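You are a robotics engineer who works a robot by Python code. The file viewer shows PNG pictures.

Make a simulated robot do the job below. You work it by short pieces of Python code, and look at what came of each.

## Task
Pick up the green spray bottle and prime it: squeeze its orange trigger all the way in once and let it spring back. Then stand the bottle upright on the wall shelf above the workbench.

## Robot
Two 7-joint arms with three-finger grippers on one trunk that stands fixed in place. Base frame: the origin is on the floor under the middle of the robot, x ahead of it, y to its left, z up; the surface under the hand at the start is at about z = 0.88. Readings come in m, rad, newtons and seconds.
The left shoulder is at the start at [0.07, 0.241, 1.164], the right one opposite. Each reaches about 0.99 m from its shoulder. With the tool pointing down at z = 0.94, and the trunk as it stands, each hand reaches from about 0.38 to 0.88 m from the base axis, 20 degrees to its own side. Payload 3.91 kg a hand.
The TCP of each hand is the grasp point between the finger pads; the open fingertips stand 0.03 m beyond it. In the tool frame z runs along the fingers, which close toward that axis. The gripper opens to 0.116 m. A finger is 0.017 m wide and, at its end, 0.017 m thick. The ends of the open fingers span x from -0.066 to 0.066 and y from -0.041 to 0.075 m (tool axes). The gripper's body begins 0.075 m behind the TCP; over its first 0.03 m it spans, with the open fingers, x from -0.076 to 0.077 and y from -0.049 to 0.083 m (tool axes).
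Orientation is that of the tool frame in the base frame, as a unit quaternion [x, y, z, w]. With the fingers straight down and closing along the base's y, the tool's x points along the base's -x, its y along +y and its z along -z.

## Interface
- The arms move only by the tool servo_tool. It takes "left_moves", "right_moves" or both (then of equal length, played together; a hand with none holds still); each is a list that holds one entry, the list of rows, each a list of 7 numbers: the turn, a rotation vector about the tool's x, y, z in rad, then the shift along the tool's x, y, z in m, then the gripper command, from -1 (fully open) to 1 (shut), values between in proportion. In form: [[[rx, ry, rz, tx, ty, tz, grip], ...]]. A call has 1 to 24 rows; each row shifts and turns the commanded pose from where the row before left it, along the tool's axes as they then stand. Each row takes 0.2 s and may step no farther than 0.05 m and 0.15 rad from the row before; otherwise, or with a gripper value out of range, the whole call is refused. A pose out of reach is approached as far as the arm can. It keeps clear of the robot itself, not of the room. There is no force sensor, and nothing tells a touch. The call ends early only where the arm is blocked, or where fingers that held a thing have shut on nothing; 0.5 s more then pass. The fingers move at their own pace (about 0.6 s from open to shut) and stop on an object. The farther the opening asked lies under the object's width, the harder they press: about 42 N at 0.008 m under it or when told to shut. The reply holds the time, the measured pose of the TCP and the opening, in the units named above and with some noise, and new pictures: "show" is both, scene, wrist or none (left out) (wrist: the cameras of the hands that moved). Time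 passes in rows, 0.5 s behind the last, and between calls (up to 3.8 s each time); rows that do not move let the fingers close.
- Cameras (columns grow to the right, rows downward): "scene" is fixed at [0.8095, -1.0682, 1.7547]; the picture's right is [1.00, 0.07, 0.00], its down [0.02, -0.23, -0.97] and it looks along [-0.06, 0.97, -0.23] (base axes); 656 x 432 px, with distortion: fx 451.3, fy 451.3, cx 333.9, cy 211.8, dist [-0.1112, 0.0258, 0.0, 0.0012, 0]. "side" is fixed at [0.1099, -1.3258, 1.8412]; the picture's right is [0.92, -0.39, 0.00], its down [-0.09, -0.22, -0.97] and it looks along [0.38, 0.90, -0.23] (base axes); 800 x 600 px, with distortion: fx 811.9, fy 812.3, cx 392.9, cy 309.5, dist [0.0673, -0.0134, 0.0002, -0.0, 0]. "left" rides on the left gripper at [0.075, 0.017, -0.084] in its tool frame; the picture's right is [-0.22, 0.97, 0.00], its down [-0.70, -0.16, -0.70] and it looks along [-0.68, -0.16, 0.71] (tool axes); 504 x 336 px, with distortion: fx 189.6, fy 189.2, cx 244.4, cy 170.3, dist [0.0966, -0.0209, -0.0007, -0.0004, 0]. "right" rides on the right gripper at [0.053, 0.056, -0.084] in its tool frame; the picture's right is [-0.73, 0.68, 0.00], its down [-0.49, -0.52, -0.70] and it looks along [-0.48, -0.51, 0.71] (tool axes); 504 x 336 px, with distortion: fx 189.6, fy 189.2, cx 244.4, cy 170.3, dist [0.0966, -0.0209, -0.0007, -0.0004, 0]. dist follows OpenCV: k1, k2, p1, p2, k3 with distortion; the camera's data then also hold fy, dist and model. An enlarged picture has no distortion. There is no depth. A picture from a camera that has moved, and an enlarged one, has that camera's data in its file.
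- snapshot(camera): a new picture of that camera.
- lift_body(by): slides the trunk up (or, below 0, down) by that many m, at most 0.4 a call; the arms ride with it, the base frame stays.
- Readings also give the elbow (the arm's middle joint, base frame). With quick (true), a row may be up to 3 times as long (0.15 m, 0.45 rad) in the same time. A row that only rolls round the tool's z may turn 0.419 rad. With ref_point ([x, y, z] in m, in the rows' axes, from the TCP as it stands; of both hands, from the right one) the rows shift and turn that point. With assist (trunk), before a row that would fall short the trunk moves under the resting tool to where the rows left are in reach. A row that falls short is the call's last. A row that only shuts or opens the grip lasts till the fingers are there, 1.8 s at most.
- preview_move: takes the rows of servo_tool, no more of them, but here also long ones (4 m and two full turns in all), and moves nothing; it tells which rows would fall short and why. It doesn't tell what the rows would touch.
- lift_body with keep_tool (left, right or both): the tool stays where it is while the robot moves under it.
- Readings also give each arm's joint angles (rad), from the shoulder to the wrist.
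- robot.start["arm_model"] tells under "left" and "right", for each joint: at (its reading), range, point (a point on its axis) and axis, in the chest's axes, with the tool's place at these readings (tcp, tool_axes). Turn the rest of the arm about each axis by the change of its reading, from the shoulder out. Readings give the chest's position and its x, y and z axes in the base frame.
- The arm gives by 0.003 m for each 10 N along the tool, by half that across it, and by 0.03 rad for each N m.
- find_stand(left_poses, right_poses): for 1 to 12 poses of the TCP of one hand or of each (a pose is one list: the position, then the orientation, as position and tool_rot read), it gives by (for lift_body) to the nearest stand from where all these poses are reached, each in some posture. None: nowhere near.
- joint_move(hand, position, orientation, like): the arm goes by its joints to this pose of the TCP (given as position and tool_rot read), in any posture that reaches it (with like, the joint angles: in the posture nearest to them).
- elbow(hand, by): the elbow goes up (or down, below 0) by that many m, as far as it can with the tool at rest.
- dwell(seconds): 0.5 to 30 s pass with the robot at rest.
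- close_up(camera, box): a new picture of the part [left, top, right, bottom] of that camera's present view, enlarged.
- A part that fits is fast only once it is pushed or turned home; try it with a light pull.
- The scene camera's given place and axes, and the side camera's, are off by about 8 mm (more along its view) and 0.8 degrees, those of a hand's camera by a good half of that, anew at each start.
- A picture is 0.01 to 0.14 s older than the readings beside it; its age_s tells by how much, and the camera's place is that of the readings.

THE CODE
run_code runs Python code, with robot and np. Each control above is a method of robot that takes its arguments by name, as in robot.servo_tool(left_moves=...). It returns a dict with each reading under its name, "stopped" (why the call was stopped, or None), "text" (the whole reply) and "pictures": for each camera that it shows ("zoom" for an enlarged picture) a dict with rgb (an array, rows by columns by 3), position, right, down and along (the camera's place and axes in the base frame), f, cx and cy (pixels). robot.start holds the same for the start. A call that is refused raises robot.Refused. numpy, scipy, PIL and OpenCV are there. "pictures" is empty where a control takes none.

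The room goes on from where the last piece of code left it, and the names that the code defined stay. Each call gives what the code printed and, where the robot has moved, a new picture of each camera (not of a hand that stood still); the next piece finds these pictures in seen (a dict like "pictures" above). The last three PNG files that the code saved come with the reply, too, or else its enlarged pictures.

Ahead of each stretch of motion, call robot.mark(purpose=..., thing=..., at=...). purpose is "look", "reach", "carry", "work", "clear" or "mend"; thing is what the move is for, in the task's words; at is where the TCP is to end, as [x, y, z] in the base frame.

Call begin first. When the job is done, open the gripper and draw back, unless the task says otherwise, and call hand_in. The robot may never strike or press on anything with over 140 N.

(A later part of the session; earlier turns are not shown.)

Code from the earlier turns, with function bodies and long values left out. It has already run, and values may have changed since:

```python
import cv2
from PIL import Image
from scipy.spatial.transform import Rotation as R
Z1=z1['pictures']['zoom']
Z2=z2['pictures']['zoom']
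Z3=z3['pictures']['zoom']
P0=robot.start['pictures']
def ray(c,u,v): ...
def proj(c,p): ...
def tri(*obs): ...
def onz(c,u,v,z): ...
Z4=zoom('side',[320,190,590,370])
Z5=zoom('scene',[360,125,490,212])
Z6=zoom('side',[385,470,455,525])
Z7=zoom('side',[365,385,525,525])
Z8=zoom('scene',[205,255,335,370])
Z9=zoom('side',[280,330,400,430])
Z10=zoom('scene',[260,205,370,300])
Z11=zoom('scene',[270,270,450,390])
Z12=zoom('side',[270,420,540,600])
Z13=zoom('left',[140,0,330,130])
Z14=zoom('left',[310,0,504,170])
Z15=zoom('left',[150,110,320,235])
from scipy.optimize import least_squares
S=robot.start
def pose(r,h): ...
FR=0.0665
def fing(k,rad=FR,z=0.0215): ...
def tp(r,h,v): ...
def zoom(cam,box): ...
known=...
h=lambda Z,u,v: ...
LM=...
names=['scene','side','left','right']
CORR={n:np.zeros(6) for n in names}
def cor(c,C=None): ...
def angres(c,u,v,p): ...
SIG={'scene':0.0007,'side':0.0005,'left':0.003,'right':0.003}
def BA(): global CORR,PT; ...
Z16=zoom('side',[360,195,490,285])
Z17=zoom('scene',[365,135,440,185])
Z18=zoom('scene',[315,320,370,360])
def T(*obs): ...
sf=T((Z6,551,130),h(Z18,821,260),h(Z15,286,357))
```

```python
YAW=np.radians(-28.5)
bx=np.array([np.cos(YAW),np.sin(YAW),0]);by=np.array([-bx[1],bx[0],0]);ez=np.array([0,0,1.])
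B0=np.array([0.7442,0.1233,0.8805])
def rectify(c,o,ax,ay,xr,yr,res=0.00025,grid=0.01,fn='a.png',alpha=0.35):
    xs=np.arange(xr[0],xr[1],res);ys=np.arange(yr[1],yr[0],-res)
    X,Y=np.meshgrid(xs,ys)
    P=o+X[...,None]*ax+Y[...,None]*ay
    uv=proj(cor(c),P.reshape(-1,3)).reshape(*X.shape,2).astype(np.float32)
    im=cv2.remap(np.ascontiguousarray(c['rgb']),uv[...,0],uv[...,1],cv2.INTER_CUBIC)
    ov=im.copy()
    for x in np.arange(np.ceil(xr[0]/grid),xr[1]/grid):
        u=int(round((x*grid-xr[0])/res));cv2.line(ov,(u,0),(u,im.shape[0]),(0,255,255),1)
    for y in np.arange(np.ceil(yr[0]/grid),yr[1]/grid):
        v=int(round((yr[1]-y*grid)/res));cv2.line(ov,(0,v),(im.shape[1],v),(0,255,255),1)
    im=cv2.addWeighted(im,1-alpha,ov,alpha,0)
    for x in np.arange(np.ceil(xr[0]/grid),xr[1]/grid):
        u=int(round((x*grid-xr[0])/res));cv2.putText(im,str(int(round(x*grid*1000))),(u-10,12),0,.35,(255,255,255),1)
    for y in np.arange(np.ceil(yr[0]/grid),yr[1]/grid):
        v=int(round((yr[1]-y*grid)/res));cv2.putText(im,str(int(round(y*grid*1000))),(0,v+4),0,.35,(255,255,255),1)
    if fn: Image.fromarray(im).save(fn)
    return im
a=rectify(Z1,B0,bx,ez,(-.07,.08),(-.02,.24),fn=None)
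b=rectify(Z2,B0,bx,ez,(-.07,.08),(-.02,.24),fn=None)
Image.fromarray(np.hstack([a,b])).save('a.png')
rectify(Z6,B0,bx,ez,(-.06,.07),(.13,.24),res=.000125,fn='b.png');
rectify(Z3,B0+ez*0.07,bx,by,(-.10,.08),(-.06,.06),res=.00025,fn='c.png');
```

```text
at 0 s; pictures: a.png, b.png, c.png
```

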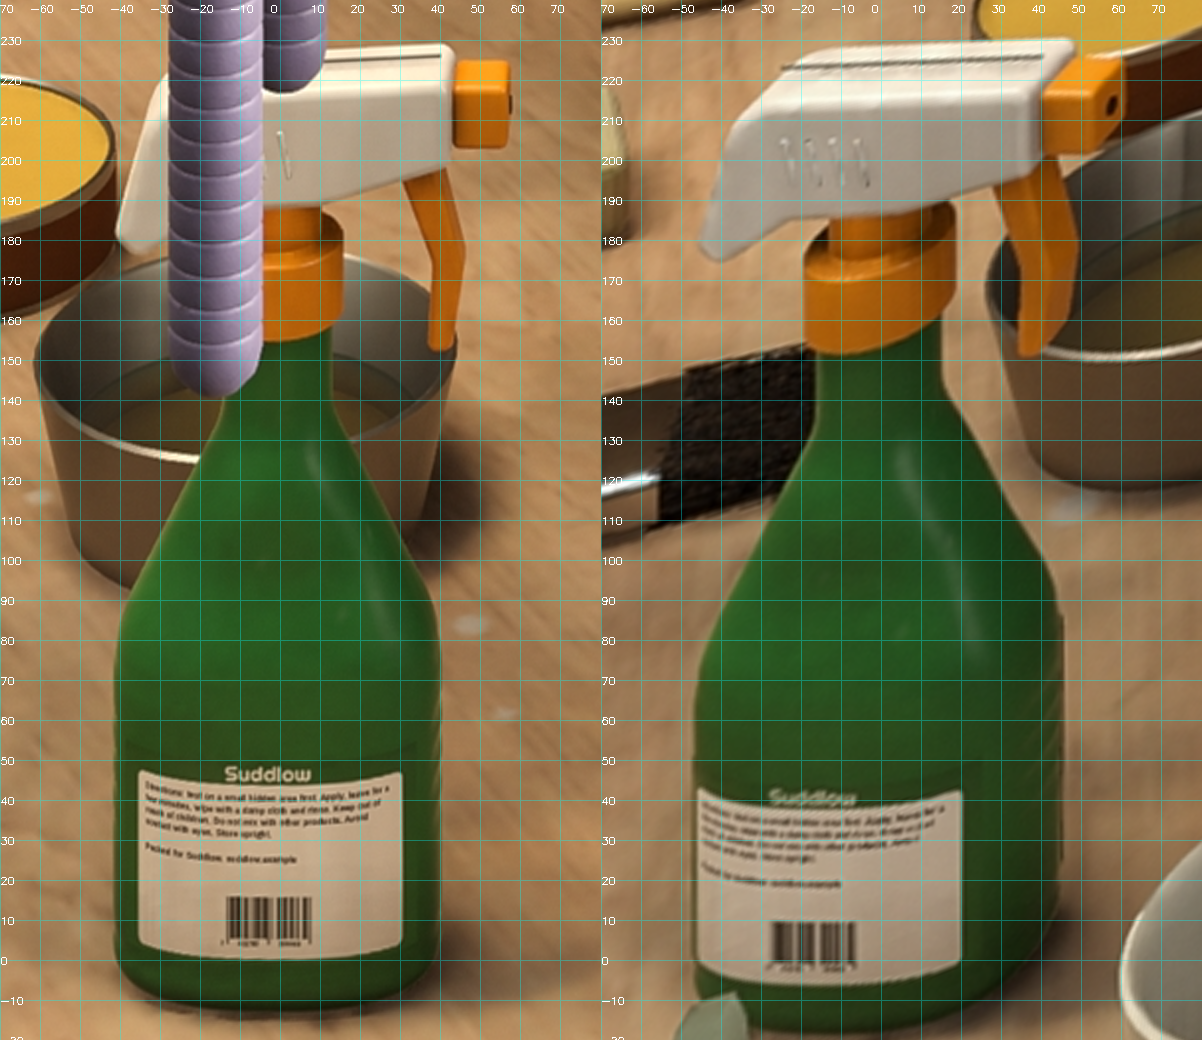

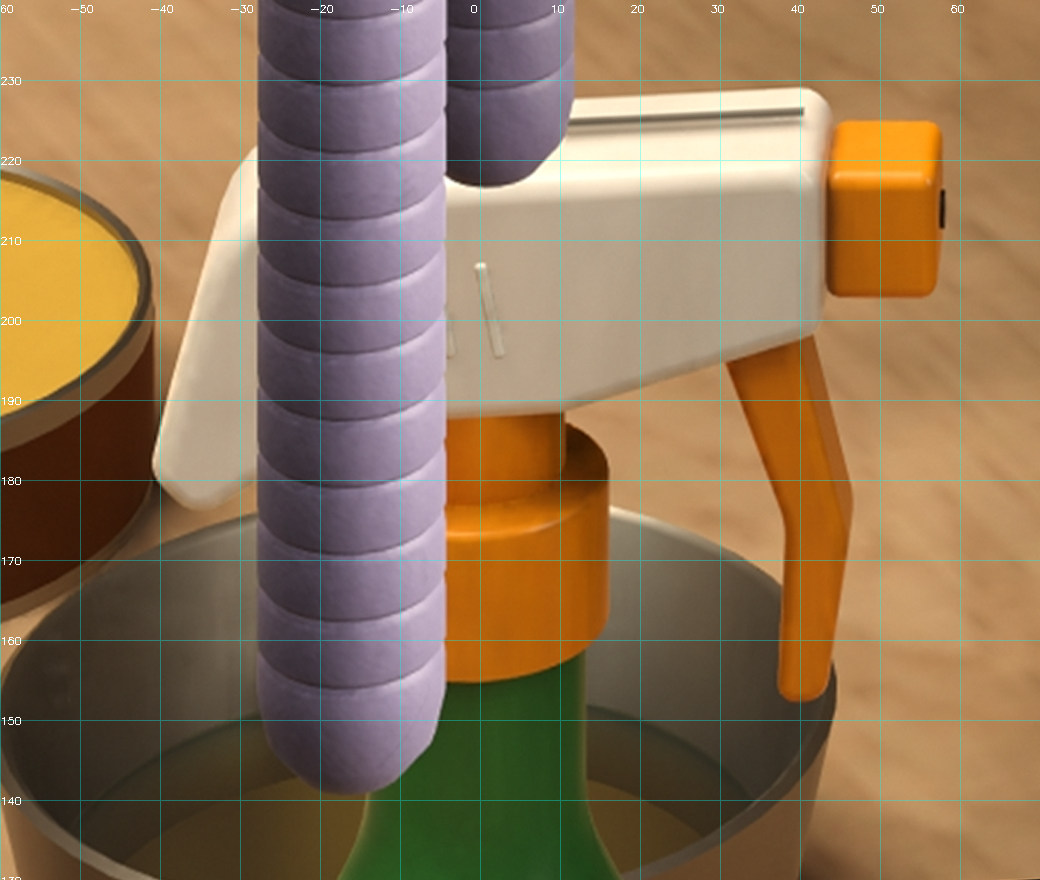

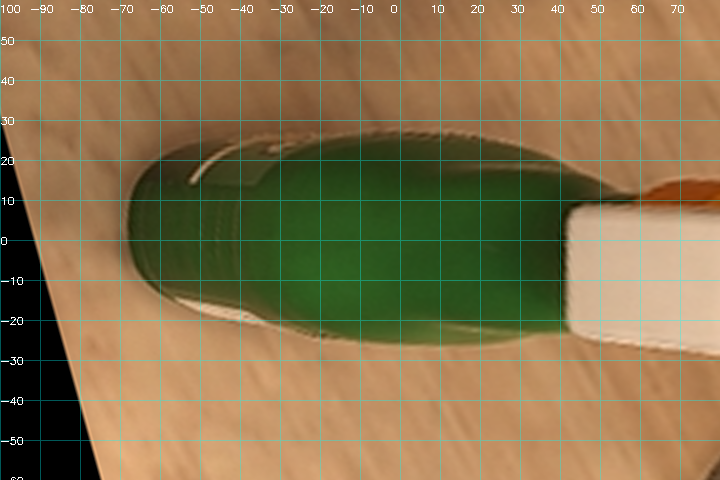

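```python
from scipy.spatial.transform import Slerp
AM=S['arm_model']
def fk(hand,q,chest=np.array([0.0052,0.0013,1.1635])):
    m=AM[hand];Rm=np.eye(3);t=np.zeros(3);pts=[]
    for i in range(7):
        p=np.array(m['point'][i]);a=np.array(m['axis'][i]);a=a/np.linalg.norm(a)
        pts.append(Rm@p+t+chest)
        Ri=R.from_rotvec(a*(q[i]-m['at'][i])).as_matrix()
        t=t+Rm@(p-Ri@p);Rm=Rm@Ri
    return Rm@np.array(m['tcp'])+t+chest,R.from_matrix(Rm@np.array(m['tool_axes']).T),np.array(pts)
print(fk('left',S['left_joint angles'])[0])
def level(yaw,roll,pitch=0):
    # tool z along yaw (deg), pitched down by pitch; roll 0: tool x down, tool y to the left
    return R.from_euler('z',yaw,degrees=True)*R.from_euler('y',pitch,degrees=True)*R.from_matrix(np.array([[0,0,-1],[0,1,0],[1,0,0]]).T)*R.from_euler('z',roll,degrees=True)
def rows_from(p0,R0,poses,grips):
    rows=[]
    if np.isscalar(grips): grips=[grips]*len(poses)
    for (p,Q),g in zip(poses,grips):
        rows.append([float(x) for x in list((R0.inv()*Q).as_rotvec())+list(R0.inv().apply(p-p0))+[g]]);p0,R0=p,Q
    return rows
pl,Rl=pose(S,'left')
for roll in (60,120,-120,-60):
    Rg=level(-28.5,roll)
    pg=B0+ez*.148
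    print(roll,'cam',Rg.apply([.075,.017,0]),'turn',(Rl.inv()*Rg).magnitude())
    rows=rows_from(pl,Rl,[(pg-.11*bx+.03*ez,Rg),(pg,Rg)],-1)
    r=robot.preview_move(left_moves=[rows]);print(r['text'])
print(r.keys())
```

```text
[0.6091 0.2424 1.2867]
60 cam [ 0.035   0.0646 -0.0228] turn 2.0804915229728755
left hand would fall short: row 1 (row 1: joint 3, 5 at its end (1 is at the shoulder); short by 0.006 m and 0.052 rad; another posture of the arm reaches the last pose; with assist the robot looks for a place from which the rows are in reach)
120 cam [0.0269 0.0496 0.0522] turn 2.7567079511896675
left hand would fall short: row 1 (row 1: joint 3, 5 at its end (1 is at the shoulder); short by 0.014 m and 0.14 rad; another posture of the arm reaches the last pose; with assist the robot looks for a place from which the rows are in reach)
-120 cam [-0.035  -0.0646  0.0228] turn 2.1084112051604285
every row is in reach
-60 cam [-0.0269 -0.0496 -0.0522] turn 1.644020015689209
every row is in reach
dict_keys(['stopped', 'text', 'every row is in reach', 'pictures'])
at 0 s; pictures: scene, side
```

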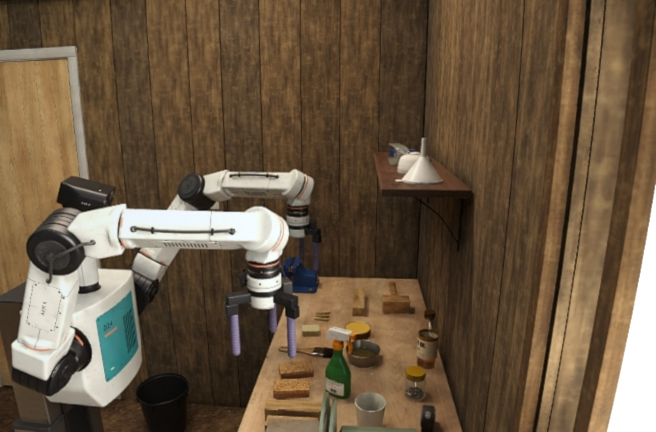

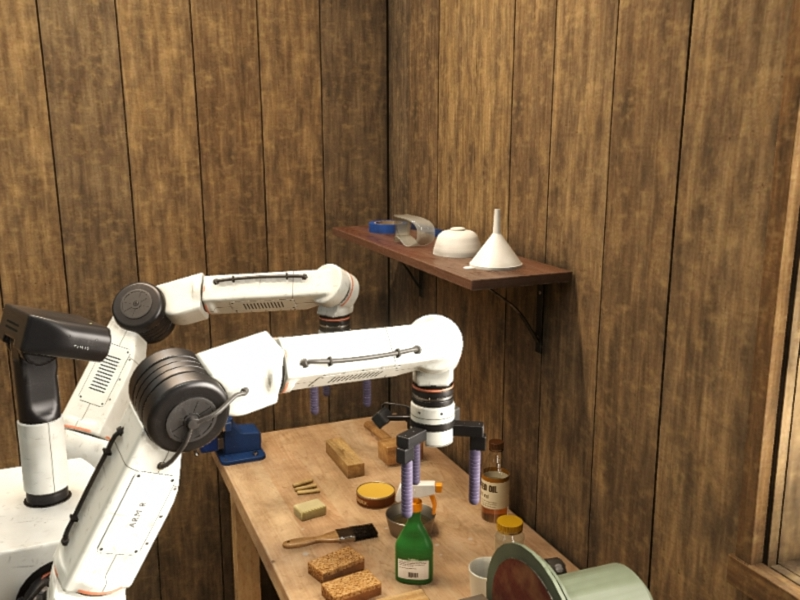

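```python
def ik_track(hand,q,poses,chest=np.array([0.0052,0.0013,1.1635]),n=25):
    q=np.array(q,float);out=[];rg=np.array(AM[hand]['range'])
    p0,R0,_=fk(hand,q,chest)
    for p1,R1 in poses:
        sl=Slerp([0,1],R.concatenate([R0,R1]))
        for s in np.linspace(0,1,n+1)[1:]:
            pt=p0+(p1-p0)*s;Rt=sl(s)
            for it in range(4):
                p,Q,_=fk(hand,q,chest)
                e=np.r_[pt-p,(Rt*Q.inv()).as_rotvec()*.3]
                J=np.zeros((6,7))
                for i in range(7):
                    d=np.zeros(7);d[i]=1e-5;p2,Q2,_=fk(hand,q+d,chest)
                    J[:,i]=np.r_[p2-p,(Q2*Q.inv()).as_rotvec()*.3]/1e-5
                q=q+J.T@np.linalg.solve(J@J.T+1e-5*np.eye(6),e)
        out.append(q.copy());p0,R0=p1,R1
    return out
LIFT=0.139
pg=B0+ez*.148
for roll in (-180,-120,-60,0,60):
    Rg=level(-28.5,roll)
    Rmid=Slerp([0,1],R.concatenate([Rl,level(-28.5,0)]))(.5)*R.from_euler('z',roll/2,degrees=True)
    poses=[((pl+pg-.11*bx+.03*ez)/2,Rmid),(pg-.11*bx+.03*ez,Rg),(pg,Rg),(np.array([.72,.08,1.25-LIFT]),level(-35,roll)),(np.array([.76,.28,1.70-LIFT]),level(-5,roll)),(np.array([.92,.313,1.70-LIFT]),level(0,roll)),(np.array([.92,.313,1.676-LIFT]),level(0,roll))]
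    r=robot.preview_move(left_moves=[rows_from(pl,Rl,poses,-1)]);print(roll,r['text'])
    for q in ik_track('left',S['left_joint angles'],poses,n=10): print('   ',q.round(2),fk('left',q)[2][3].round(2))
```

```text
-180 every row is in reach
    [ 3.    0.41  0.18  2.08 -0.56 -0.3   1.95] [0.15 0.39 1.5 ]
    [ 2.12  1.09  0.65  2.22 -0.94  0.81  2.16] [0.24 0.56 1.24]
    [ 1.93  0.78  0.77  1.9  -0.93  0.87  2.29] [0.34 0.49 1.24]
    [ 2.1   0.78  0.8   1.99 -0.81  0.71  2.32] [0.32 0.49 1.29]
    [ 3.02  0.21  0.09  1.44  0.6  -0.04  2.35] [0.15 0.32 1.52]
    [ 2.45  0.03 -0.2   0.63  0.72 -0.35  2.72] [0.33 0.26 1.43]
    [ 2.49  0.06 -0.11  0.75  0.71 -0.24  2.58] [0.32 0.27 1.44]
-120 every row is in reach
    [ 2.97  0.54  0.26  2.08 -0.88 -0.41  1.74] [0.16 0.43 1.48]
    [ 2.42  0.65  0.19  2.22 -1.09  1.2   1.44] [0.29 0.46 1.37]
    [ 2.18  0.46  0.37  1.9  -0.98  1.15  1.53] [0.36 0.39 1.33]
    [ 2.37  0.46  0.4   1.99 -0.96  0.99  1.64] [0.33 0.39 1.38]
    [ 3.01  0.24  0.12  1.44 -0.14 -0.03  2.01] [0.15 0.32 1.52]
    [ 2.45  0.16  0.18  0.63 -0.06 -0.31  2.08] [0.33 0.3  1.43]
    [ 2.49  0.17  0.16  0.75 -0.09 -0.21  2.06] [0.32 0.3  1.44]
-60 left hand would fall short: row 2 (row 2: joint 3, 5 at its end (1 is at the shoulder); short by 0.004 m and 0.035 rad; another posture of the arm reaches the last pose; with assist the robot looks for a place from which the rows are in reach)
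    [ 2.89  0.72  0.41  2.08 -1.12 -0.6   1.46] [0.17 0.48 1.43]
    [ 1.67  1.24  1.16  2.22 -3.58 -0.66  3.3 ] [0.22 0.58 1.17]
    [ 1.58  0.93  1.22  1.9  -3.61 -0.67  3.41] [0.32 0.52 1.16]
    [ 1.77  0.92  1.2   1.99 -3.45 -0.56  3.3 ] [0.32 0.52 1.2 ]
    [ 2.95  0.45  0.38  1.44 -1.51 -0.26  2.18] [0.16 0.39 1.49]
    [ 2.35  0.34  0.82  0.63 -1.09 -0.46  1.53] [0.34 0.34 1.4 ]
    [ 2.4   0.36  0.71  0.75 -1.18 -0.37  1.67] [0.33 0.35 1.41]
0 left hand would fall short: row 2 (row 2: joint 3, 5 at its end (1 is at the shoulder); short by 0.005 m and 0.035 rad; another posture of the arm reaches the last pose; with assist the robot looks for a place from which the rows are in reach)
    [ 2.76  0.88  0.6   2.08 -1.23 -0.8   1.05] [0.19 0.52 1.39]
    [ 1.75  1.22  1.07  2.22 -3.6  -0.68  2.3 ] [0.22 0.58 1.18]
    [ 1.65  0.91  1.14  1.9  -3.62 -0.7   2.43] [0.32 0.52 1.17]
    [ 1.83  0.91  1.13  1.99 -3.48 -0.58  2.33] [0.32 0.52 1.22]
    [ 3.02  0.08 -0.05  1.44 -1.72  0.17  1.56] [0.15 0.27 1.53]
    [ 2.4  -0.08 -0.57  0.63 -2.05  0.45  2.31] [0.34 0.23 1.42]
    [ 2.45 -0.07 -0.45  0.75 -1.97  0.36  2.14] [0.33 0.23 1.43]
60 left hand would fall short: row 2 (row 2: joint 3, 5 at its end (1 is at the shoulder); short by 0.005 m and 0.052 rad; another posture of the arm reaches the last pose; with assist the robot looks for a place from which the rows are in reach)
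    [ 2.63  0.97  0.77  2.08 -1.28 -0.93  0.58] [0.2  0.54 1.35]
    [ 1.82  1.21  1.    2.22 -3.61 -0.7   1.3 ] [0.23 0.58 1.19]
    [ 1.7   0.9   1.07  1.9  -3.63 -0.73  1.44] [0.32 0.51 1.18]
    [ 1.88  0.89  1.07  1.99 -3.5  -0.6   1.34] [0.32 0.51 1.23]
    [ 3.02  0.17  0.04  1.44 -1.98  0.08  0.73] [0.15 0.3  1.52]
    [ 2.41 -0.06 -0.5   0.62 -2.14  0.43  1.29] [0.34 0.24 1.42]
    [ 2.47 -0.04 -0.37  0.75 -2.06  0.33  1.14] [0.32 0.24 1.44]
at 0 s; pictures: scene, side
```

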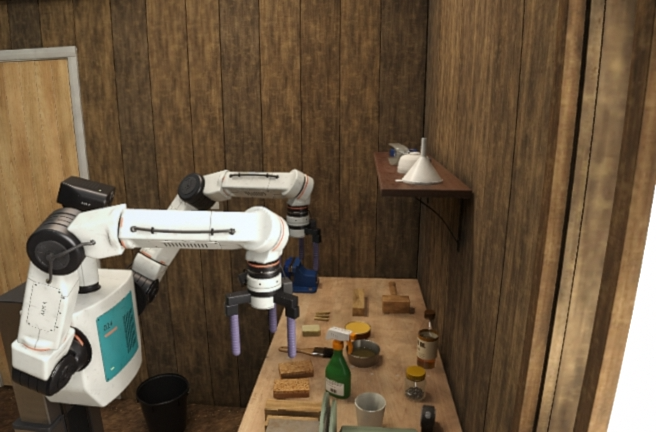

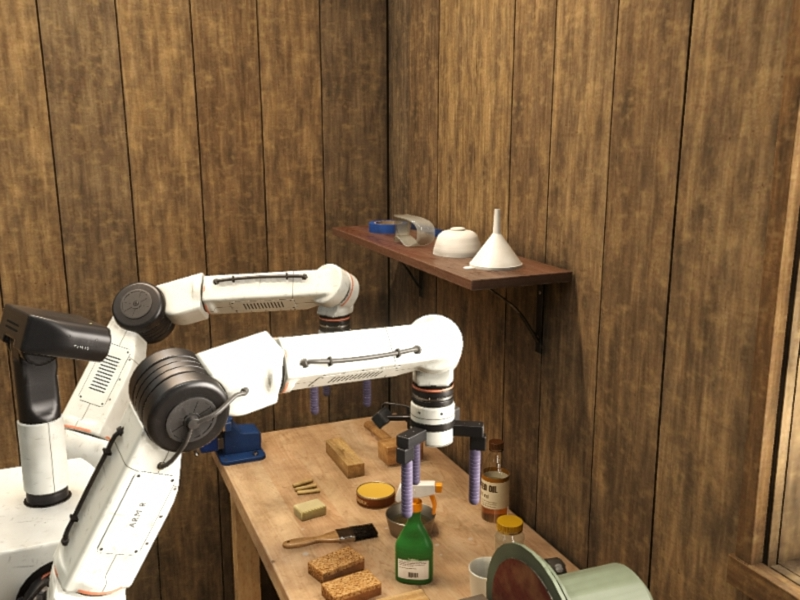

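```python
pr,Rr=pose(S,'right')
for yw in (-28.5,-40,-50):
  b1=np.array([np.cos(np.radians(yw)),np.sin(np.radians(yw)),0]);b2=np.cross(ez,b1)
  pn=np.array([.70,.05,1.28-LIFT])
  for roll in (120,-120,0):
    Rg=level(yw+90,roll)
    pp=pn+.075*b1+.014*ez
    Rmid=Slerp([0,1],R.concatenate([Rr,level(yw+90,0)]))(.5)*R.from_euler('z',roll/2,degrees=True)
    poses=[((pr+pp-.06*b2)/2,Rmid),(pp-.06*b2,Rg),(pp,Rg),(pp-.04*b1,Rg)]
    r=robot.preview_move(right_moves=[rows_from(pr,Rr,poses,1)]);print(yw,roll,(Rr.inv()*Rg).magnitude(),r['text'])
    for q in ik_track('right',S['right_joint angles'],poses,n=8)[::3]: print('   ',q.round(2),fk('right',q)[2][3].round(2))
```

```text
-28.5 120 1.8118527499289754 right hand would fall short: row 1, 2, 3, 4 (row 1: joint 3, 6, 7 at its end (1 is at the shoulder); short by 0.064 m and 0.489 rad; another posture of the arm reaches the last pose; with assist the robot looks for a place from which the rows are in reach)
    [2.82 0.44 0.34 1.78 2.97 0.59 3.65] [ 0.21 -0.39  1.48]
    [1.62 0.72 1.48 1.67 3.55 0.16 3.21] [ 0.37 -0.46  1.18]
-28.5 -120 3.1218469634159054 every row is in reach
    [2.65 0.71 0.66 1.78 2.25 0.71 2.03] [ 0.23 -0.47  1.41]
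    [ 1.9   0.66  1.11  1.67  1.37 -0.36  1.65] [ 0.37 -0.44  1.25]
-28.5 0 1.836820732849844 every row is in reach
    [2.74 0.59 0.5  1.78 2.56 0.63 2.89] [ 0.22 -0.43  1.44]
    [1.46 0.72 1.69 1.67 2.6  0.17 1.95] [ 0.37 -0.46  1.13]
-40 120 1.9061820000557226 right hand would fall short: row 1, 2, 3, 4 (row 1: joint 6, 7 at its end (1 is at the shoulder); short by 0.067 m and 0.541 rad; another posture of the arm reaches the last pose; with assist the robot looks for a place from which the rows are in reach)
    [2.89 0.37 0.29 1.85 2.96 0.49 3.8 ] [ 0.19 -0.37  1.49]
    [ 1.55  0.75  1.58  1.81  3.15 -0.22  3.75] [ 0.36 -0.47  1.16]
-40 -120 3.0194183662549823 every row is in reach
    [2.75 0.64 0.57 1.85 2.19 0.64 2.23] [ 0.21 -0.45  1.44]
    [ 2.48 -0.03  0.21  1.81  2.62 -1.18  1.78] [ 0.32 -0.22  1.44]
-40 0 1.7520358992616247 every row is in reach
    [2.83 0.52 0.43 1.85 2.52 0.54 3.08] [ 0.2  -0.41  1.47]
    [ 2.03  0.63  0.96  1.81  2.34 -0.46  2.94] [ 0.36 -0.44  1.29]
-50 120 1.9970279355394385 right hand would fall short: row 1, 2, 3, 4 (row 1: joint 5, 7 at its end (1 is at the shoulder); short by 0.08 m and 0.681 rad; another posture of the arm reaches the last pose; with assist the robot looks for a place from which the rows are in reach)
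    [2.95 0.29 0.25 1.9  2.95 0.42 3.93] [ 0.17 -0.34  1.51]
    [ 1.86  0.7   1.21  1.9   3.   -0.58  4.31] [ 0.36 -0.45  1.24]
-50 -120 2.896487433896042 every row is in reach
    [2.83 0.57 0.5  1.9  2.13 0.58 2.41] [ 0.2  -0.43  1.46]
    [ 2.58 -0.45  0.    1.9   3.07 -1.36  2.04] [ 0.27 -0.08  1.43]
-50 0 1.6898209833610327 every row is in reach
    [2.9  0.43 0.37 1.9  2.5  0.48 3.23] [ 0.18 -0.38  1.49]
    [ 2.41  0.25  0.48  1.9   2.8  -0.93  3.28] [ 0.33 -0.32  1.42]
at 0 s; pictures: scene, side
```

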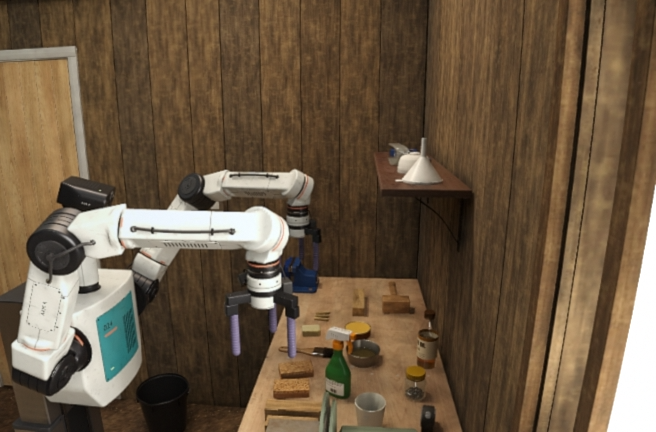

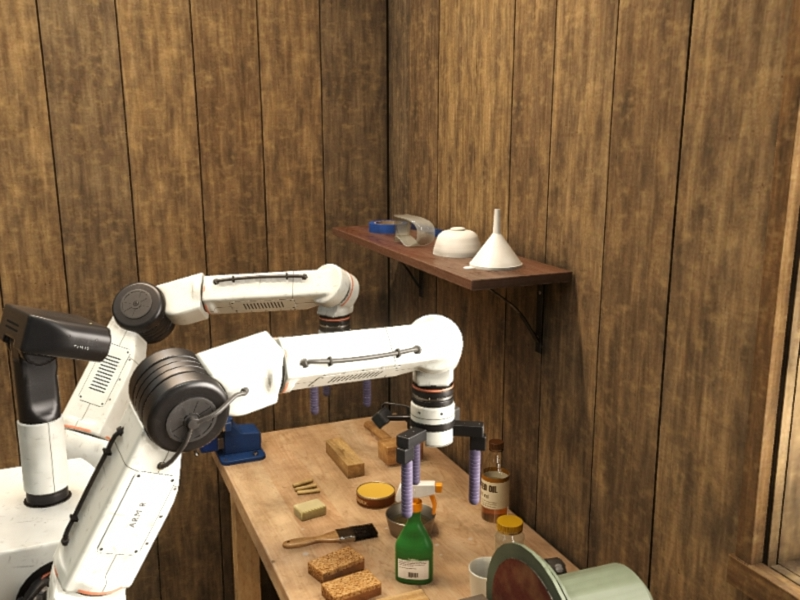

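```python
d=Rr.apply([.053,.056,0]);d/=np.linalg.norm(d)
a=rectify(Z7,pr,d,ez,(-.05,.135),(-.04,.17),res=.0003,fn=None)
d2=Rr.apply(fing('-x',1,0))
b=rectify(Z7,pr,d2,ez,(-.05,.11),(-.04,.17),res=.0003,fn=None)
Image.fromarray(np.hstack([a,b])).save('a.png')
# other things near the way
print('plank',[onz(cor(Z12),u,v,.92) for u,v in((449,533),(475,568),(214,588))])
print('sander top',T((P0['side'],512,544),(P0['scene'],326,392)))
print('cup',T((Z1,720,462),(Z2,463,397),h(Z15,141,285)))
```

```text
plank [array([0.7181, 0.0271, 0.92  ]), array([ 0.7171, -0.0175,  0.92  ]), array([0.5491, 0.0274, 0.92  ])]
sander top (array([ 0.7403, -0.2769,  1.1726]), [0.0019, 0.0019])
cup (array([ 0.8388, -0.0305,  0.971 ]), [0.0006, 0.0006, 0.0001])
at 0 s; pictures: a.png
```

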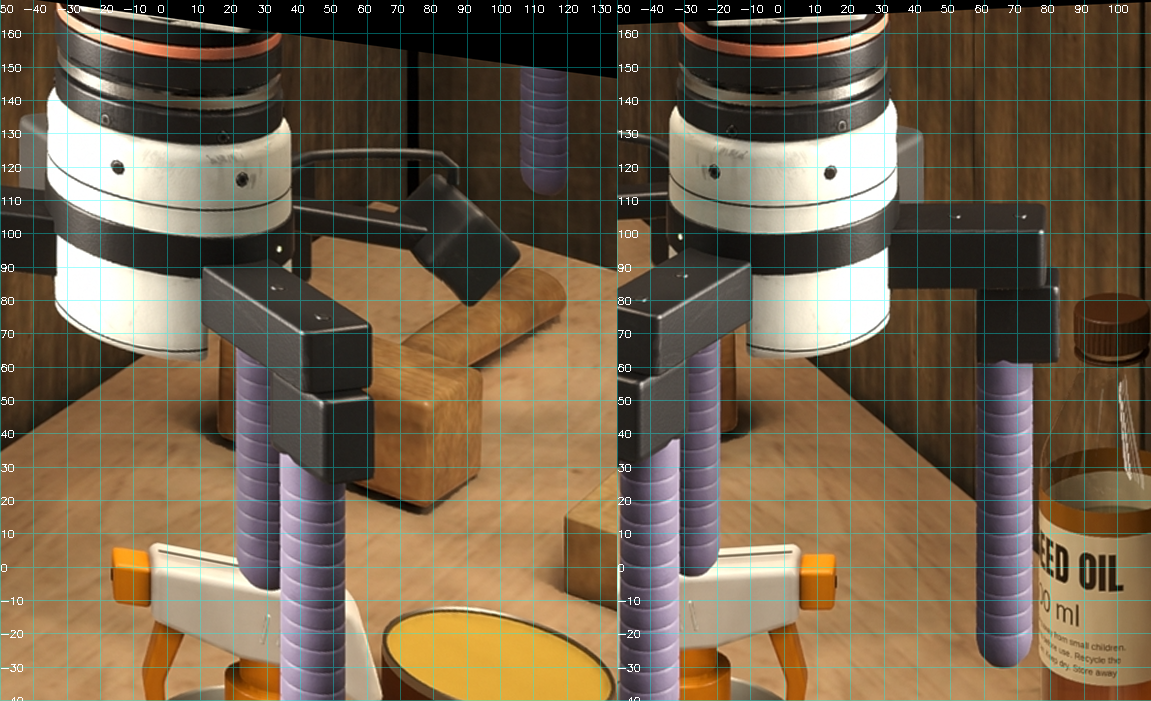

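```python
from scipy.spatial import cKDTree
from scipy.special import comb
def grip_pts(hand,r=FR):
    P=[]
    for k in('y','+x','-x'):
        for z in np.arange(-.065,.022,.004): P.append(np.r_[fing(k,r,z),.0085])
        P.append(np.r_[fing(k,r+.004,-.076),.018])
        for rr in np.arange(.03,.071,.01): P.append(np.r_[fing(k,rr,-.096),.015])
    for z in np.arange(-.105,-.26,-.015): P.append([0,0,z,.042 if z>-.16 else .06])
    c=np.array([.075,.017,0]) if hand=='left' else np.array([.053,.056,0]);c/=np.linalg.norm(c)
    P.append(np.r_[c*.088+[0,0,-.098],.021]);P.append(np.r_[c*.06+[0,0,-.105],.018])
    return np.array(P)
def bottle_pts():
    P=[]
    zs=[0,75,88,100,121,138,162.9,163,181,181.1,193];ax=[41,41,39.5,34,22.5,13.5,13.5,16,16,10.5,10.5];ay=[26,26,25.3,22.8,17.6,13.5,13.5,16,16,10.5,10.5]
    for z in np.arange(0,193,2.):
        a=np.interp(z,zs,ax);b=np.interp(z,zs,ay);e=2/np.interp(z,[80,138],[2.6,2])
        for t in np.linspace(0,2*np.pi,48,endpoint=False): P.append([a*np.sign(np.cos(t))*abs(np.cos(t))**e,b*np.sign(np.sin(t))*abs(np.sin(t))**e,z])
    def poly(pts,ys):
        for (x0,z0),(x1,z1) in zip(pts,pts[1:]+pts[:1]):
            for s in np.linspace(0,1,15):
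                for y in ys: P.append([x0+(x1-x0)*s,y,z0+(z1-z0)*s])
    poly([(-41,184),(-32,216),(-22,222),(43,225),(43,203),(11,193),(-22,191),(-36,181)],(-11,0,11))
    poly([(43,206),(43,222),(58,222),(58,206)],(-8,8))
    poly([(31,199),(41,200),(46.5,177),(43.5,155),(37.5,155),(38,177)],(-6.5,6.5))
    return np.array(P)/1000
BP=bottle_pts()
RB0=R.from_euler('z',YAW)
def clear(hand,p,Q,tree,r=FR):
    G=grip_pts(hand,r);W=p+Q.apply(G[:,:3]);return (tree.query(W)[0]-G[:,3]).min(),(W[:,2]-G[:,3]).min()
def bez(ctrl,s):
    n=len(ctrl)-1;return sum(comb(n,i)*s**i*(1-s)**(n-i)*np.array(c) for i,c in enumerate(ctrl))
def ease(n,a=.22):
    t=(np.arange(n)+.5)/n;v=np.minimum(1,np.minimum(t/a,(1-t)/a));return np.cumsum(v)/v.sum()
def slerp(A,B,s): return A*R.from_rotvec((A.inv()*B).as_rotvec()*s)
for ro in(-122,-118):
    Rg=level(-28.5,ro);print(ro,[ (RB0.inv()*Rg).apply(fing(k,.0316,0)) for k in('y','+x','-x')])
```

```text
-122 [array([ 0.    , -0.0167, -0.0268]), array([-0.    , -0.0148,  0.0279]), array([-0.    ,  0.0316, -0.0011])]
-118 [array([ 0.    , -0.0148, -0.0279]), array([-0.    , -0.0167,  0.0268]), array([0.    , 0.0316, 0.0011])]
at 0 s; pictures: none, as the robot has not moved
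```

```python
Rg=level(-28.5,-122)
pg=B0+ez*.1455-.0096*by-.012*bx
ppre=pg-.075*bx
ctrl=[pl,pl+[0,-.01,-.09],pg-.15*bx+.01*ez,ppre]
poses=[(bez(ctrl,s),slerp(Rl,Rg,s2)) for s,s2 in zip(ease(20),np.r_[ease(18,.17),1,1])]
tree=cKDTree(B0+RB0.apply(BP))
print([tuple(np.round(clear('left',p,Q,tree),3)) for p,Q in poses+[(ppre+(pg-ppre)*s,Rg) for s in(.25,.5,.75,1)]].__repr__().replace('np.float64',''))
rows=rows_from(pl,Rl,poses,-1);A=np.array(rows);print(np.linalg.norm(A[:,:3],axis=1).max(),np.linalg.norm(A[:,3:6],axis=1).max())
rest=[(pg,Rg),(np.array([.68,.06,1.42-LIFT]),level(-40,-122)),(np.array([.76,.28,1.70-LIFT]),level(-5,-122)),(np.array([.915,.303,1.70-LIFT]),level(0,-122))]
print(robot.preview_move(left_moves=[rows_from(pl,Rl,poses+rest,-1)])['text'])
```

```text
[((0.172), (1.25)), ((0.169), (1.24)), ((0.163), (1.224)), ((0.154), (1.202)), ((0.141), (1.175)), ((0.128), (1.149)), ((0.115), (1.122)), ((0.102), (1.097)), ((0.091), (1.073)), ((0.082), (1.05)), ((0.077), (1.029)), ((0.072), (1.011)), ((0.068), (0.996)), ((0.065), (0.983)), ((0.064), (0.972)), ((0.055), (0.959)), ((0.046), (0.952)), ((0.04), (0.949)), ((0.036), (0.948)), ((0.035), (0.948)), ((0.023), (0.948)), ((0.015), (0.948)), ((0.012), (0.948)), ((0.011), (0.948))]
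0.14248129110858285 0.02163350195936989
every row is in reach
at 0 s; pictures: scene, side
```

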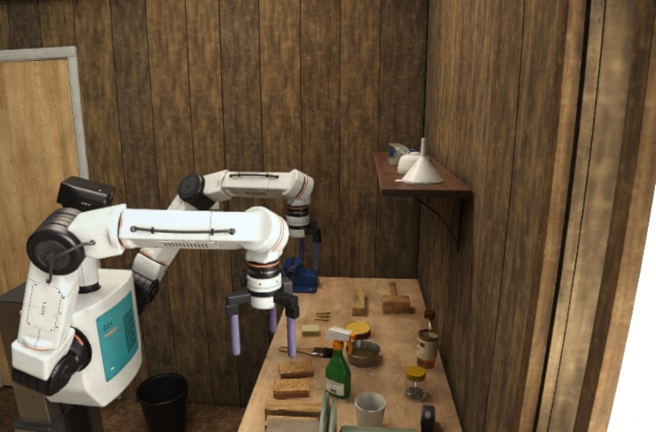

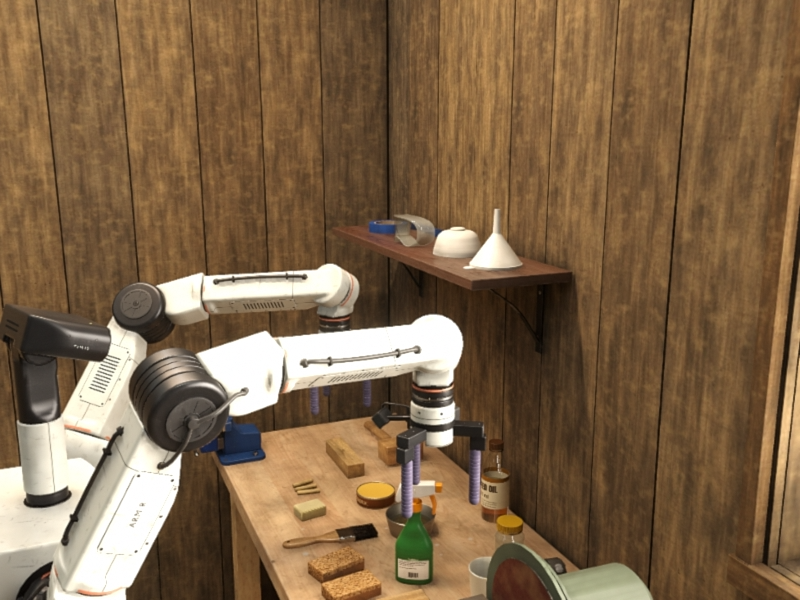

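```python
robot.mark(purpose='reach',thing='green spray bottle',at=[float(x) for x in pg])
r1=robot.servo_tool(left_moves=[rows],show='both');print(r1['text'])
p,Q=pose(r1,'left');print(p-ppre,(Rg.inv()*Q).as_rotvec())
```

```text
t: 5.0
left_position: [0.662, 0.1572, 1.0269]
left_tool_rot: [0.513, -0.485, 0.685, -0.178]
left_finger_gap: 0.116
left_joint angles: [1.998, 1.011, 0.702, 2.164, -0.998, 0.901, 1.152]
left_elbow: [0.2755, 0.5446, 1.232]
right_position: [0.6135, -0.241, 1.2826]
right_tool_rot: [0.0, 1.0, 0.0, -0.001]
right_finger_gap: 0.1164
right_joint angles: [2.8, 0.185, 0.234, 1.323, 2.311, 1.838, 2.738]
right_elbow: [0.2242, -0.3022, 1.497]
left joints allow a turn about the tool's z of: [4.887, -3.142]
trunk travel left (down, up): [-0.701, 0.139]
chest position: [0.0049, 0.0017, 1.1637]
chest axes: [[1.0, 0.0, -0.0037], [0.0, 1.0, -0.0006], [0.0037, 0.0006, 1.0]]
[-0.0012  0.0008  0.0009] [-0.0009  0.0062 -0.0007]
at 5 s; pictures: scene, left, side
```

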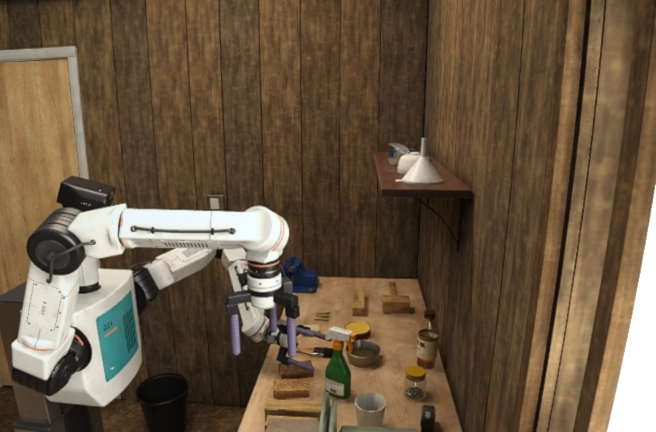

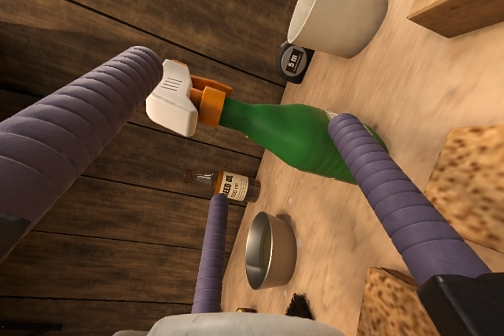

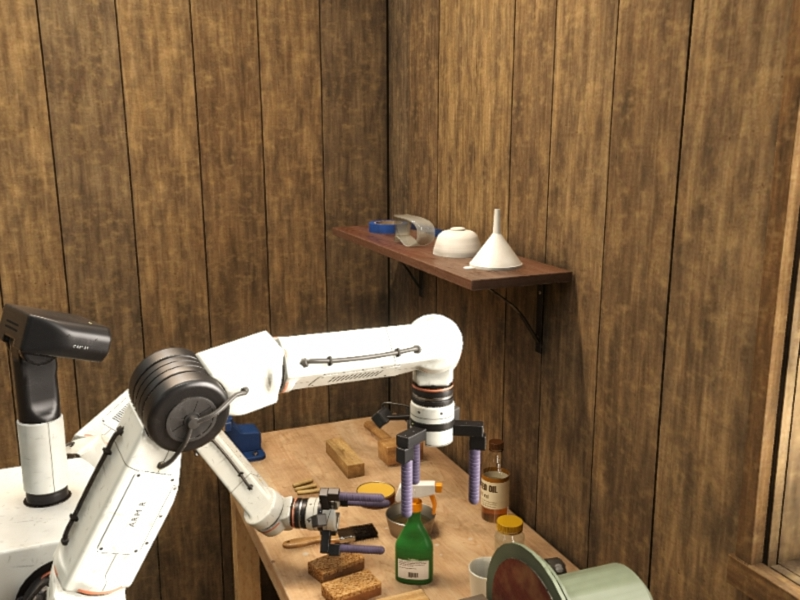

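```python
def snap(cam):
    c=robot.snapshot(camera=cam)['pictures'][cam];c['name']=cam;return c
def overlay(c,sets,s=2,fn=None,spheres=()):
    im=cv2.resize(np.ascontiguousarray(c['rgb']),None,fx=s,fy=s,interpolation=cv2.INTER_CUBIC);cc=cor(c)
    for P,col in sets:
        P=np.atleast_2d(P);P=P[(P-cc['position'])@cc['along']>.01]
        for u,v in proj(cc,P):
            if abs(u)<3000 and abs(v)<3000: cv2.circle(im,(int(round((u+.5)*s-.5)),int(round((v+.5)*s-.5))),0 if len(P)>200 else 2,col,-1)
    for p,rad in spheres:
        u,v=proj(cc,p)[0];rr=rad*cc['f']/((p-cc['position'])@cc['along'])
        cv2.circle(im,(int(round((u+.5)*s-.5)),int(round((v+.5)*s-.5))),int(round(rr*s)),(255,0,0),1)
    if fn: Image.fromarray(im).save(fn)
    return im
W=B0+RB0.apply(BP)
sp=[(tp(r1,'left',fing(k)),.0085) for k in('y','+x','-x')]
L1=zoom('left',[120,30,400,217]);overlay(L1,[(W,(0,255,255))],2.5,'a.png',sp)
L2=zoom('left',[135,50,255,145]);overlay(L2,[],2.5,'b.png')
Z19=zoom('side',[320,470,460,595]);overlay(Z19,[(W,(0,255,255))],1.5,'c.png',sp);
```

```text
at 5 s; pictures: a.png, b.png, c.png
```

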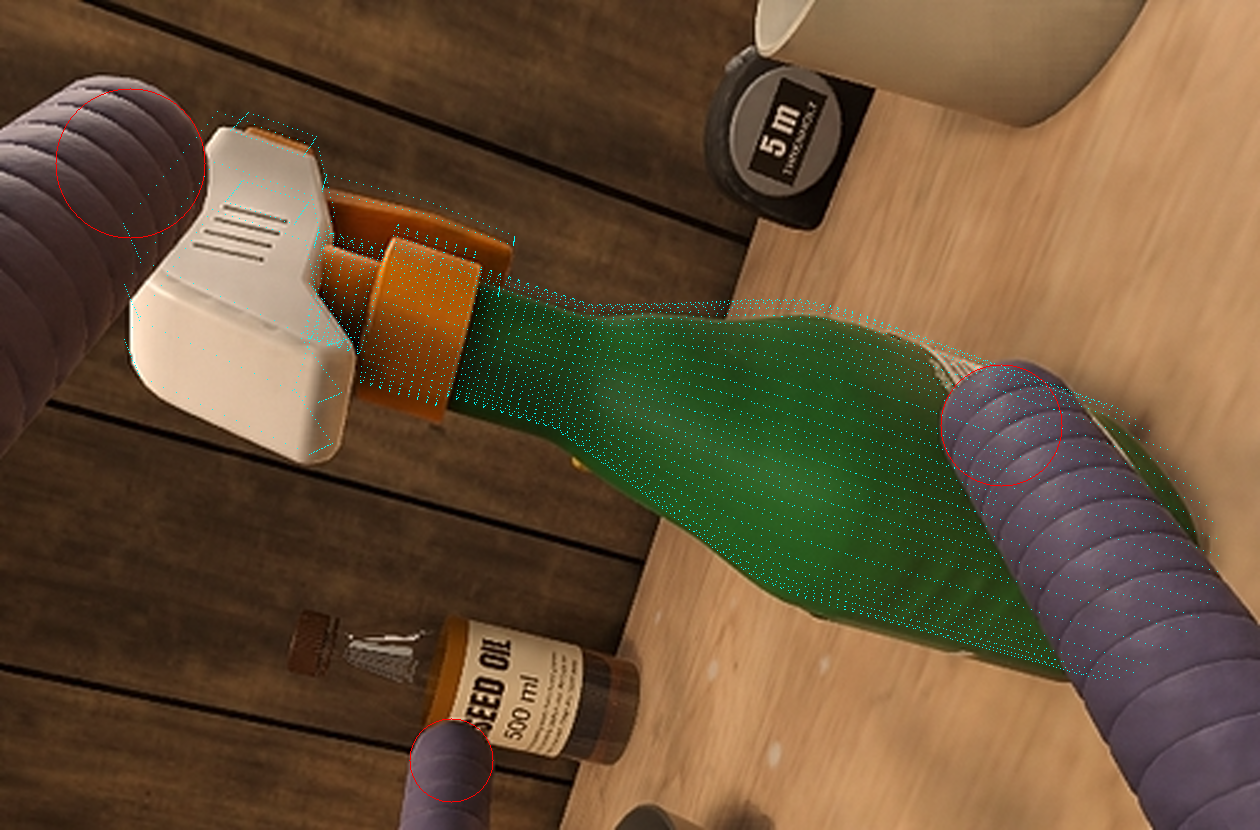

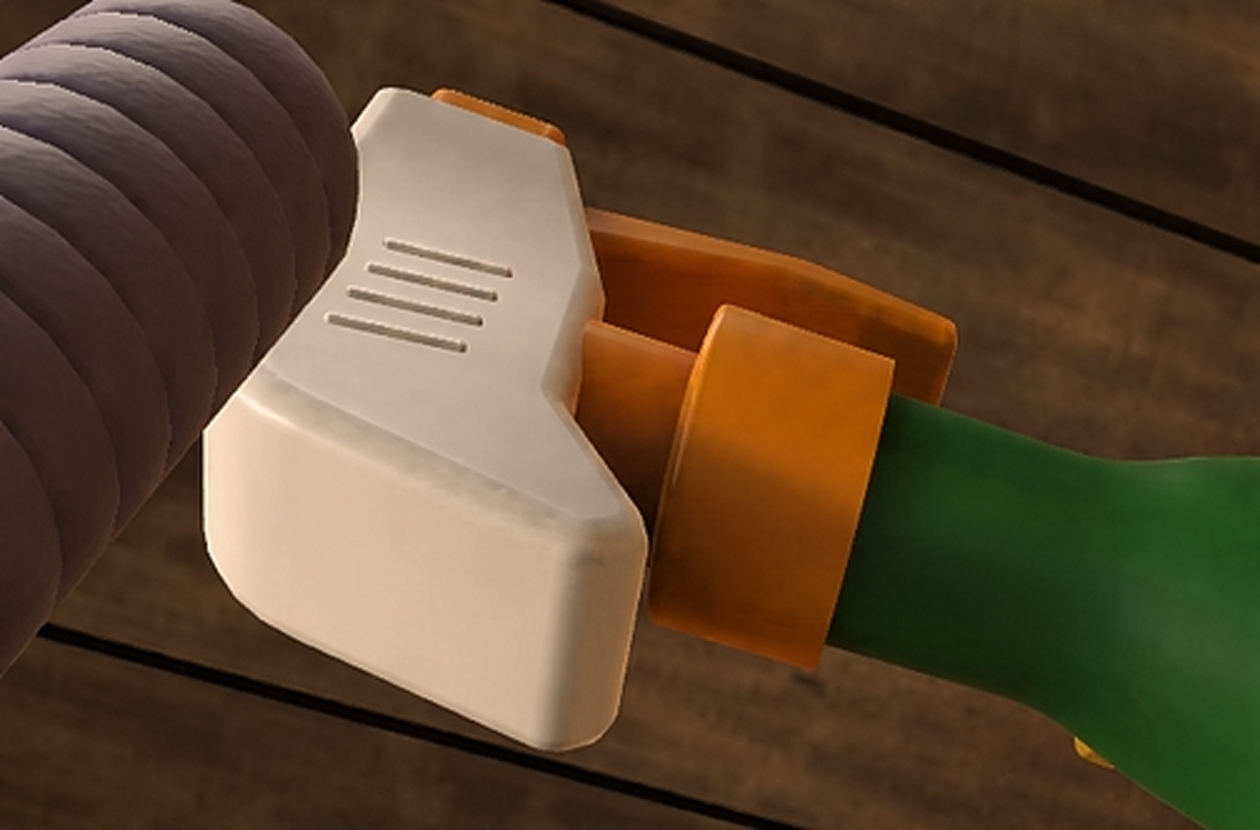

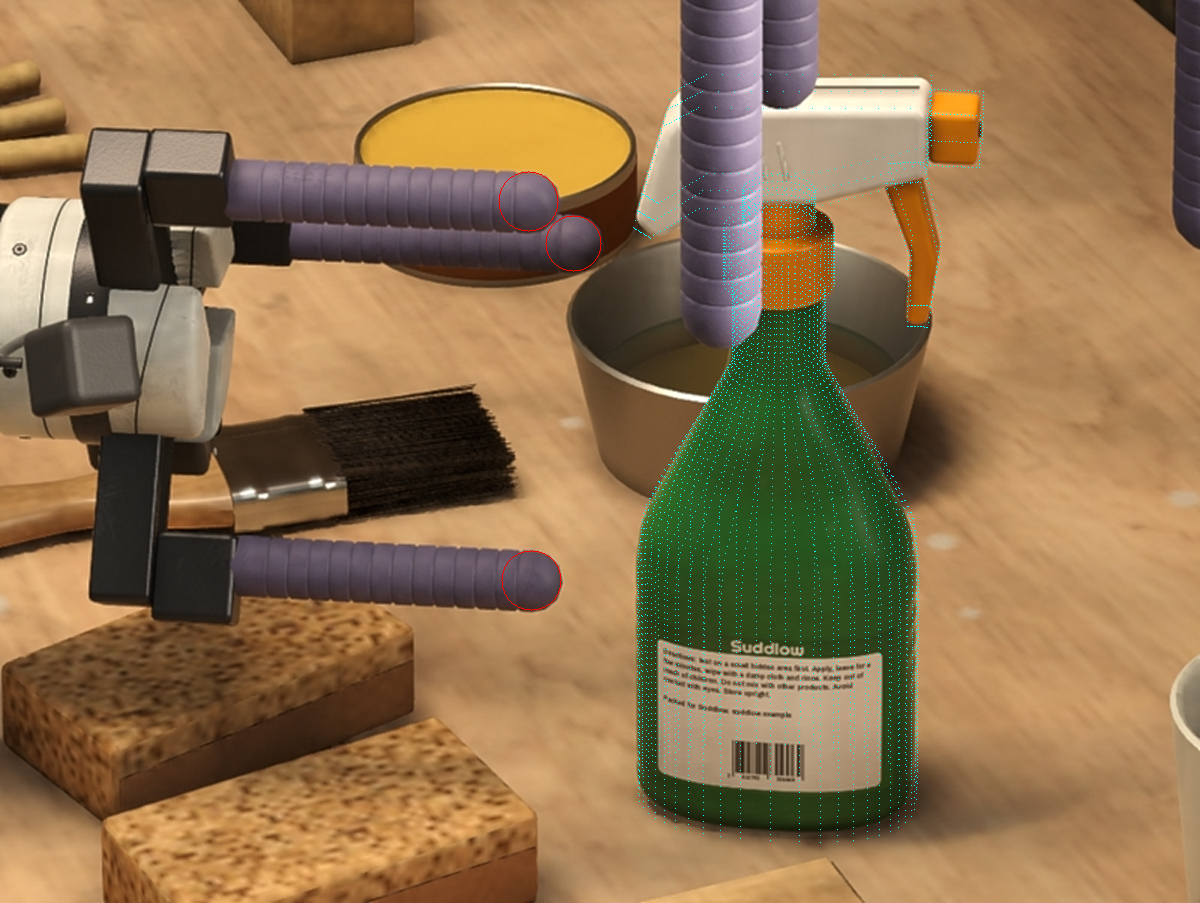

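```python
def hs(Z,u,v,s): return (Z,(u+.5)/s-.5,(v+.5)/s-.5)
def midray(Z,a,b,s):
    c=Z;d=ray(c,*hs(Z,*a,s)[1:])[1]+ray(c,*hs(Z,*b,s)[1:])[1];return (Z,*proj(c,c['position']+d)[0])
inb=lambda p:RB0.inv().apply(p-B0)
for a,b,v in(((893,362),(818,667),592),((724,305),(651,615),478)):
    p,e=T(midray(L2,a,b,2.5),h(Z18,563.5,v));print(inb(p),e)
    c=cor(L2);ang=np.arccos(ray(c,*hs(L2,*a,2.5)[1:])[1]@ray(c,*hs(L2,*b,2.5)[1:])[1]);print('dia',2*np.sin(ang/2)*np.linalg.norm(p-c['position']))
for a,b,c_ in(((386,243),(527,308),(339,215)),((511,273),(543,388),(351,270))):
    p,e=T(hs(L2,*a,2.5),h(Z18,*b),(Z6,*c_));print('rib',inb(p),e,inb(T(h(Z18,*b),(Z6,*c_))[0]))
print(L1['position'],L2['position'],r1['pictures']['left']['position'])
```

```text
[-0.0012  0.0023  0.1617] [0.0003, 0.0003]
dia 0.03246689729345155
[-0.0011  0.0021  0.1797] [0.0005, 0.0005]
dia 0.03215129723684492
rib [ 0.0005 -0.0097  0.2116] [0.0004, 0.0004, 0.0004] [ 0.001  -0.0112  0.2121]
rib [ 0.003  -0.0097  0.2003] [0.0004, 0.0004, 0.0002] [ 0.0033 -0.0107  0.2006]
[0.5536 0.1323 1.0513] [0.5536 0.1323 1.0513] [0.5536 0.1323 1.0513]
at 5 s; pictures: none, as the robot has not moved
```

```python
B0=B0-.001*bx+.002*by
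pg=B0+ez*.144-.0096*by-.011*bx
poses=[(ppre+(pg-ppre)*s,Rg) for s in ease(6,.3)]
rows=rows_from(ppre,Rg,poses+[(pg,Rg)]*3,[-1,-1,-1,-1,-1,-.6,-.1,.2,1])
r2=robot.servo_tool(left_moves=[rows],show='both');print(r2['text'])
p,Q=pose(r2,'left');print(p-pg,(Rg.inv()*Q).as_rotvec())
W=B0+RB0.apply(BP)
L3=zoom('left',[40,0,504,310]);overlay(L3,[(W,(0,255,255))],2.5,'a.png')
Z21=zoom('scene',[295,315,385,410]);overlay(Z21,[(W,(0,255,255))],2,'b.png')
Z20=zoom('side',[320,470,460,595]);overlay(Z20,[(W,(0,255,255))],1.5,'c.png');
```

```text
t: 7.8
left_position: [0.7277, 0.1229, 1.0262]
left_tool_rot: [0.512, -0.486, 0.686, -0.18]
left_finger_gap: 0.0462
left_joint angles: [1.936, 0.817, 0.773, 1.962, -0.942, 0.89, 1.232]
left_elbow: [0.3352, 0.4948, 1.2391]
right_position: [0.6135, -0.2412, 1.2825]
right_tool_rot: [0.0, 1.0, 0.0, -0.001]
right_finger_gap: 0.1164
right_joint angles: [2.801, 0.185, 0.234, 1.325, 2.311, 1.838, 2.738]
right_elbow: [0.2214, -0.2998, 1.4962]
left joints allow a turn about the tool's z of: [4.538, -3.491]
trunk travel left (down, up): [-0.701, 0.139]
chest position: [0.0053, 0.0015, 1.1637]
chest axes: [[1.0, 0.0, -0.0041], [0.0, 1.0, -0.0004], [0.0041, 0.0004, 1.0]]
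[-0.0023  0.0006  0.0017] [0.0011 0.007  0.0037]
at 8 s; pictures: scene, left, side, a.png, b.png, c.png
```

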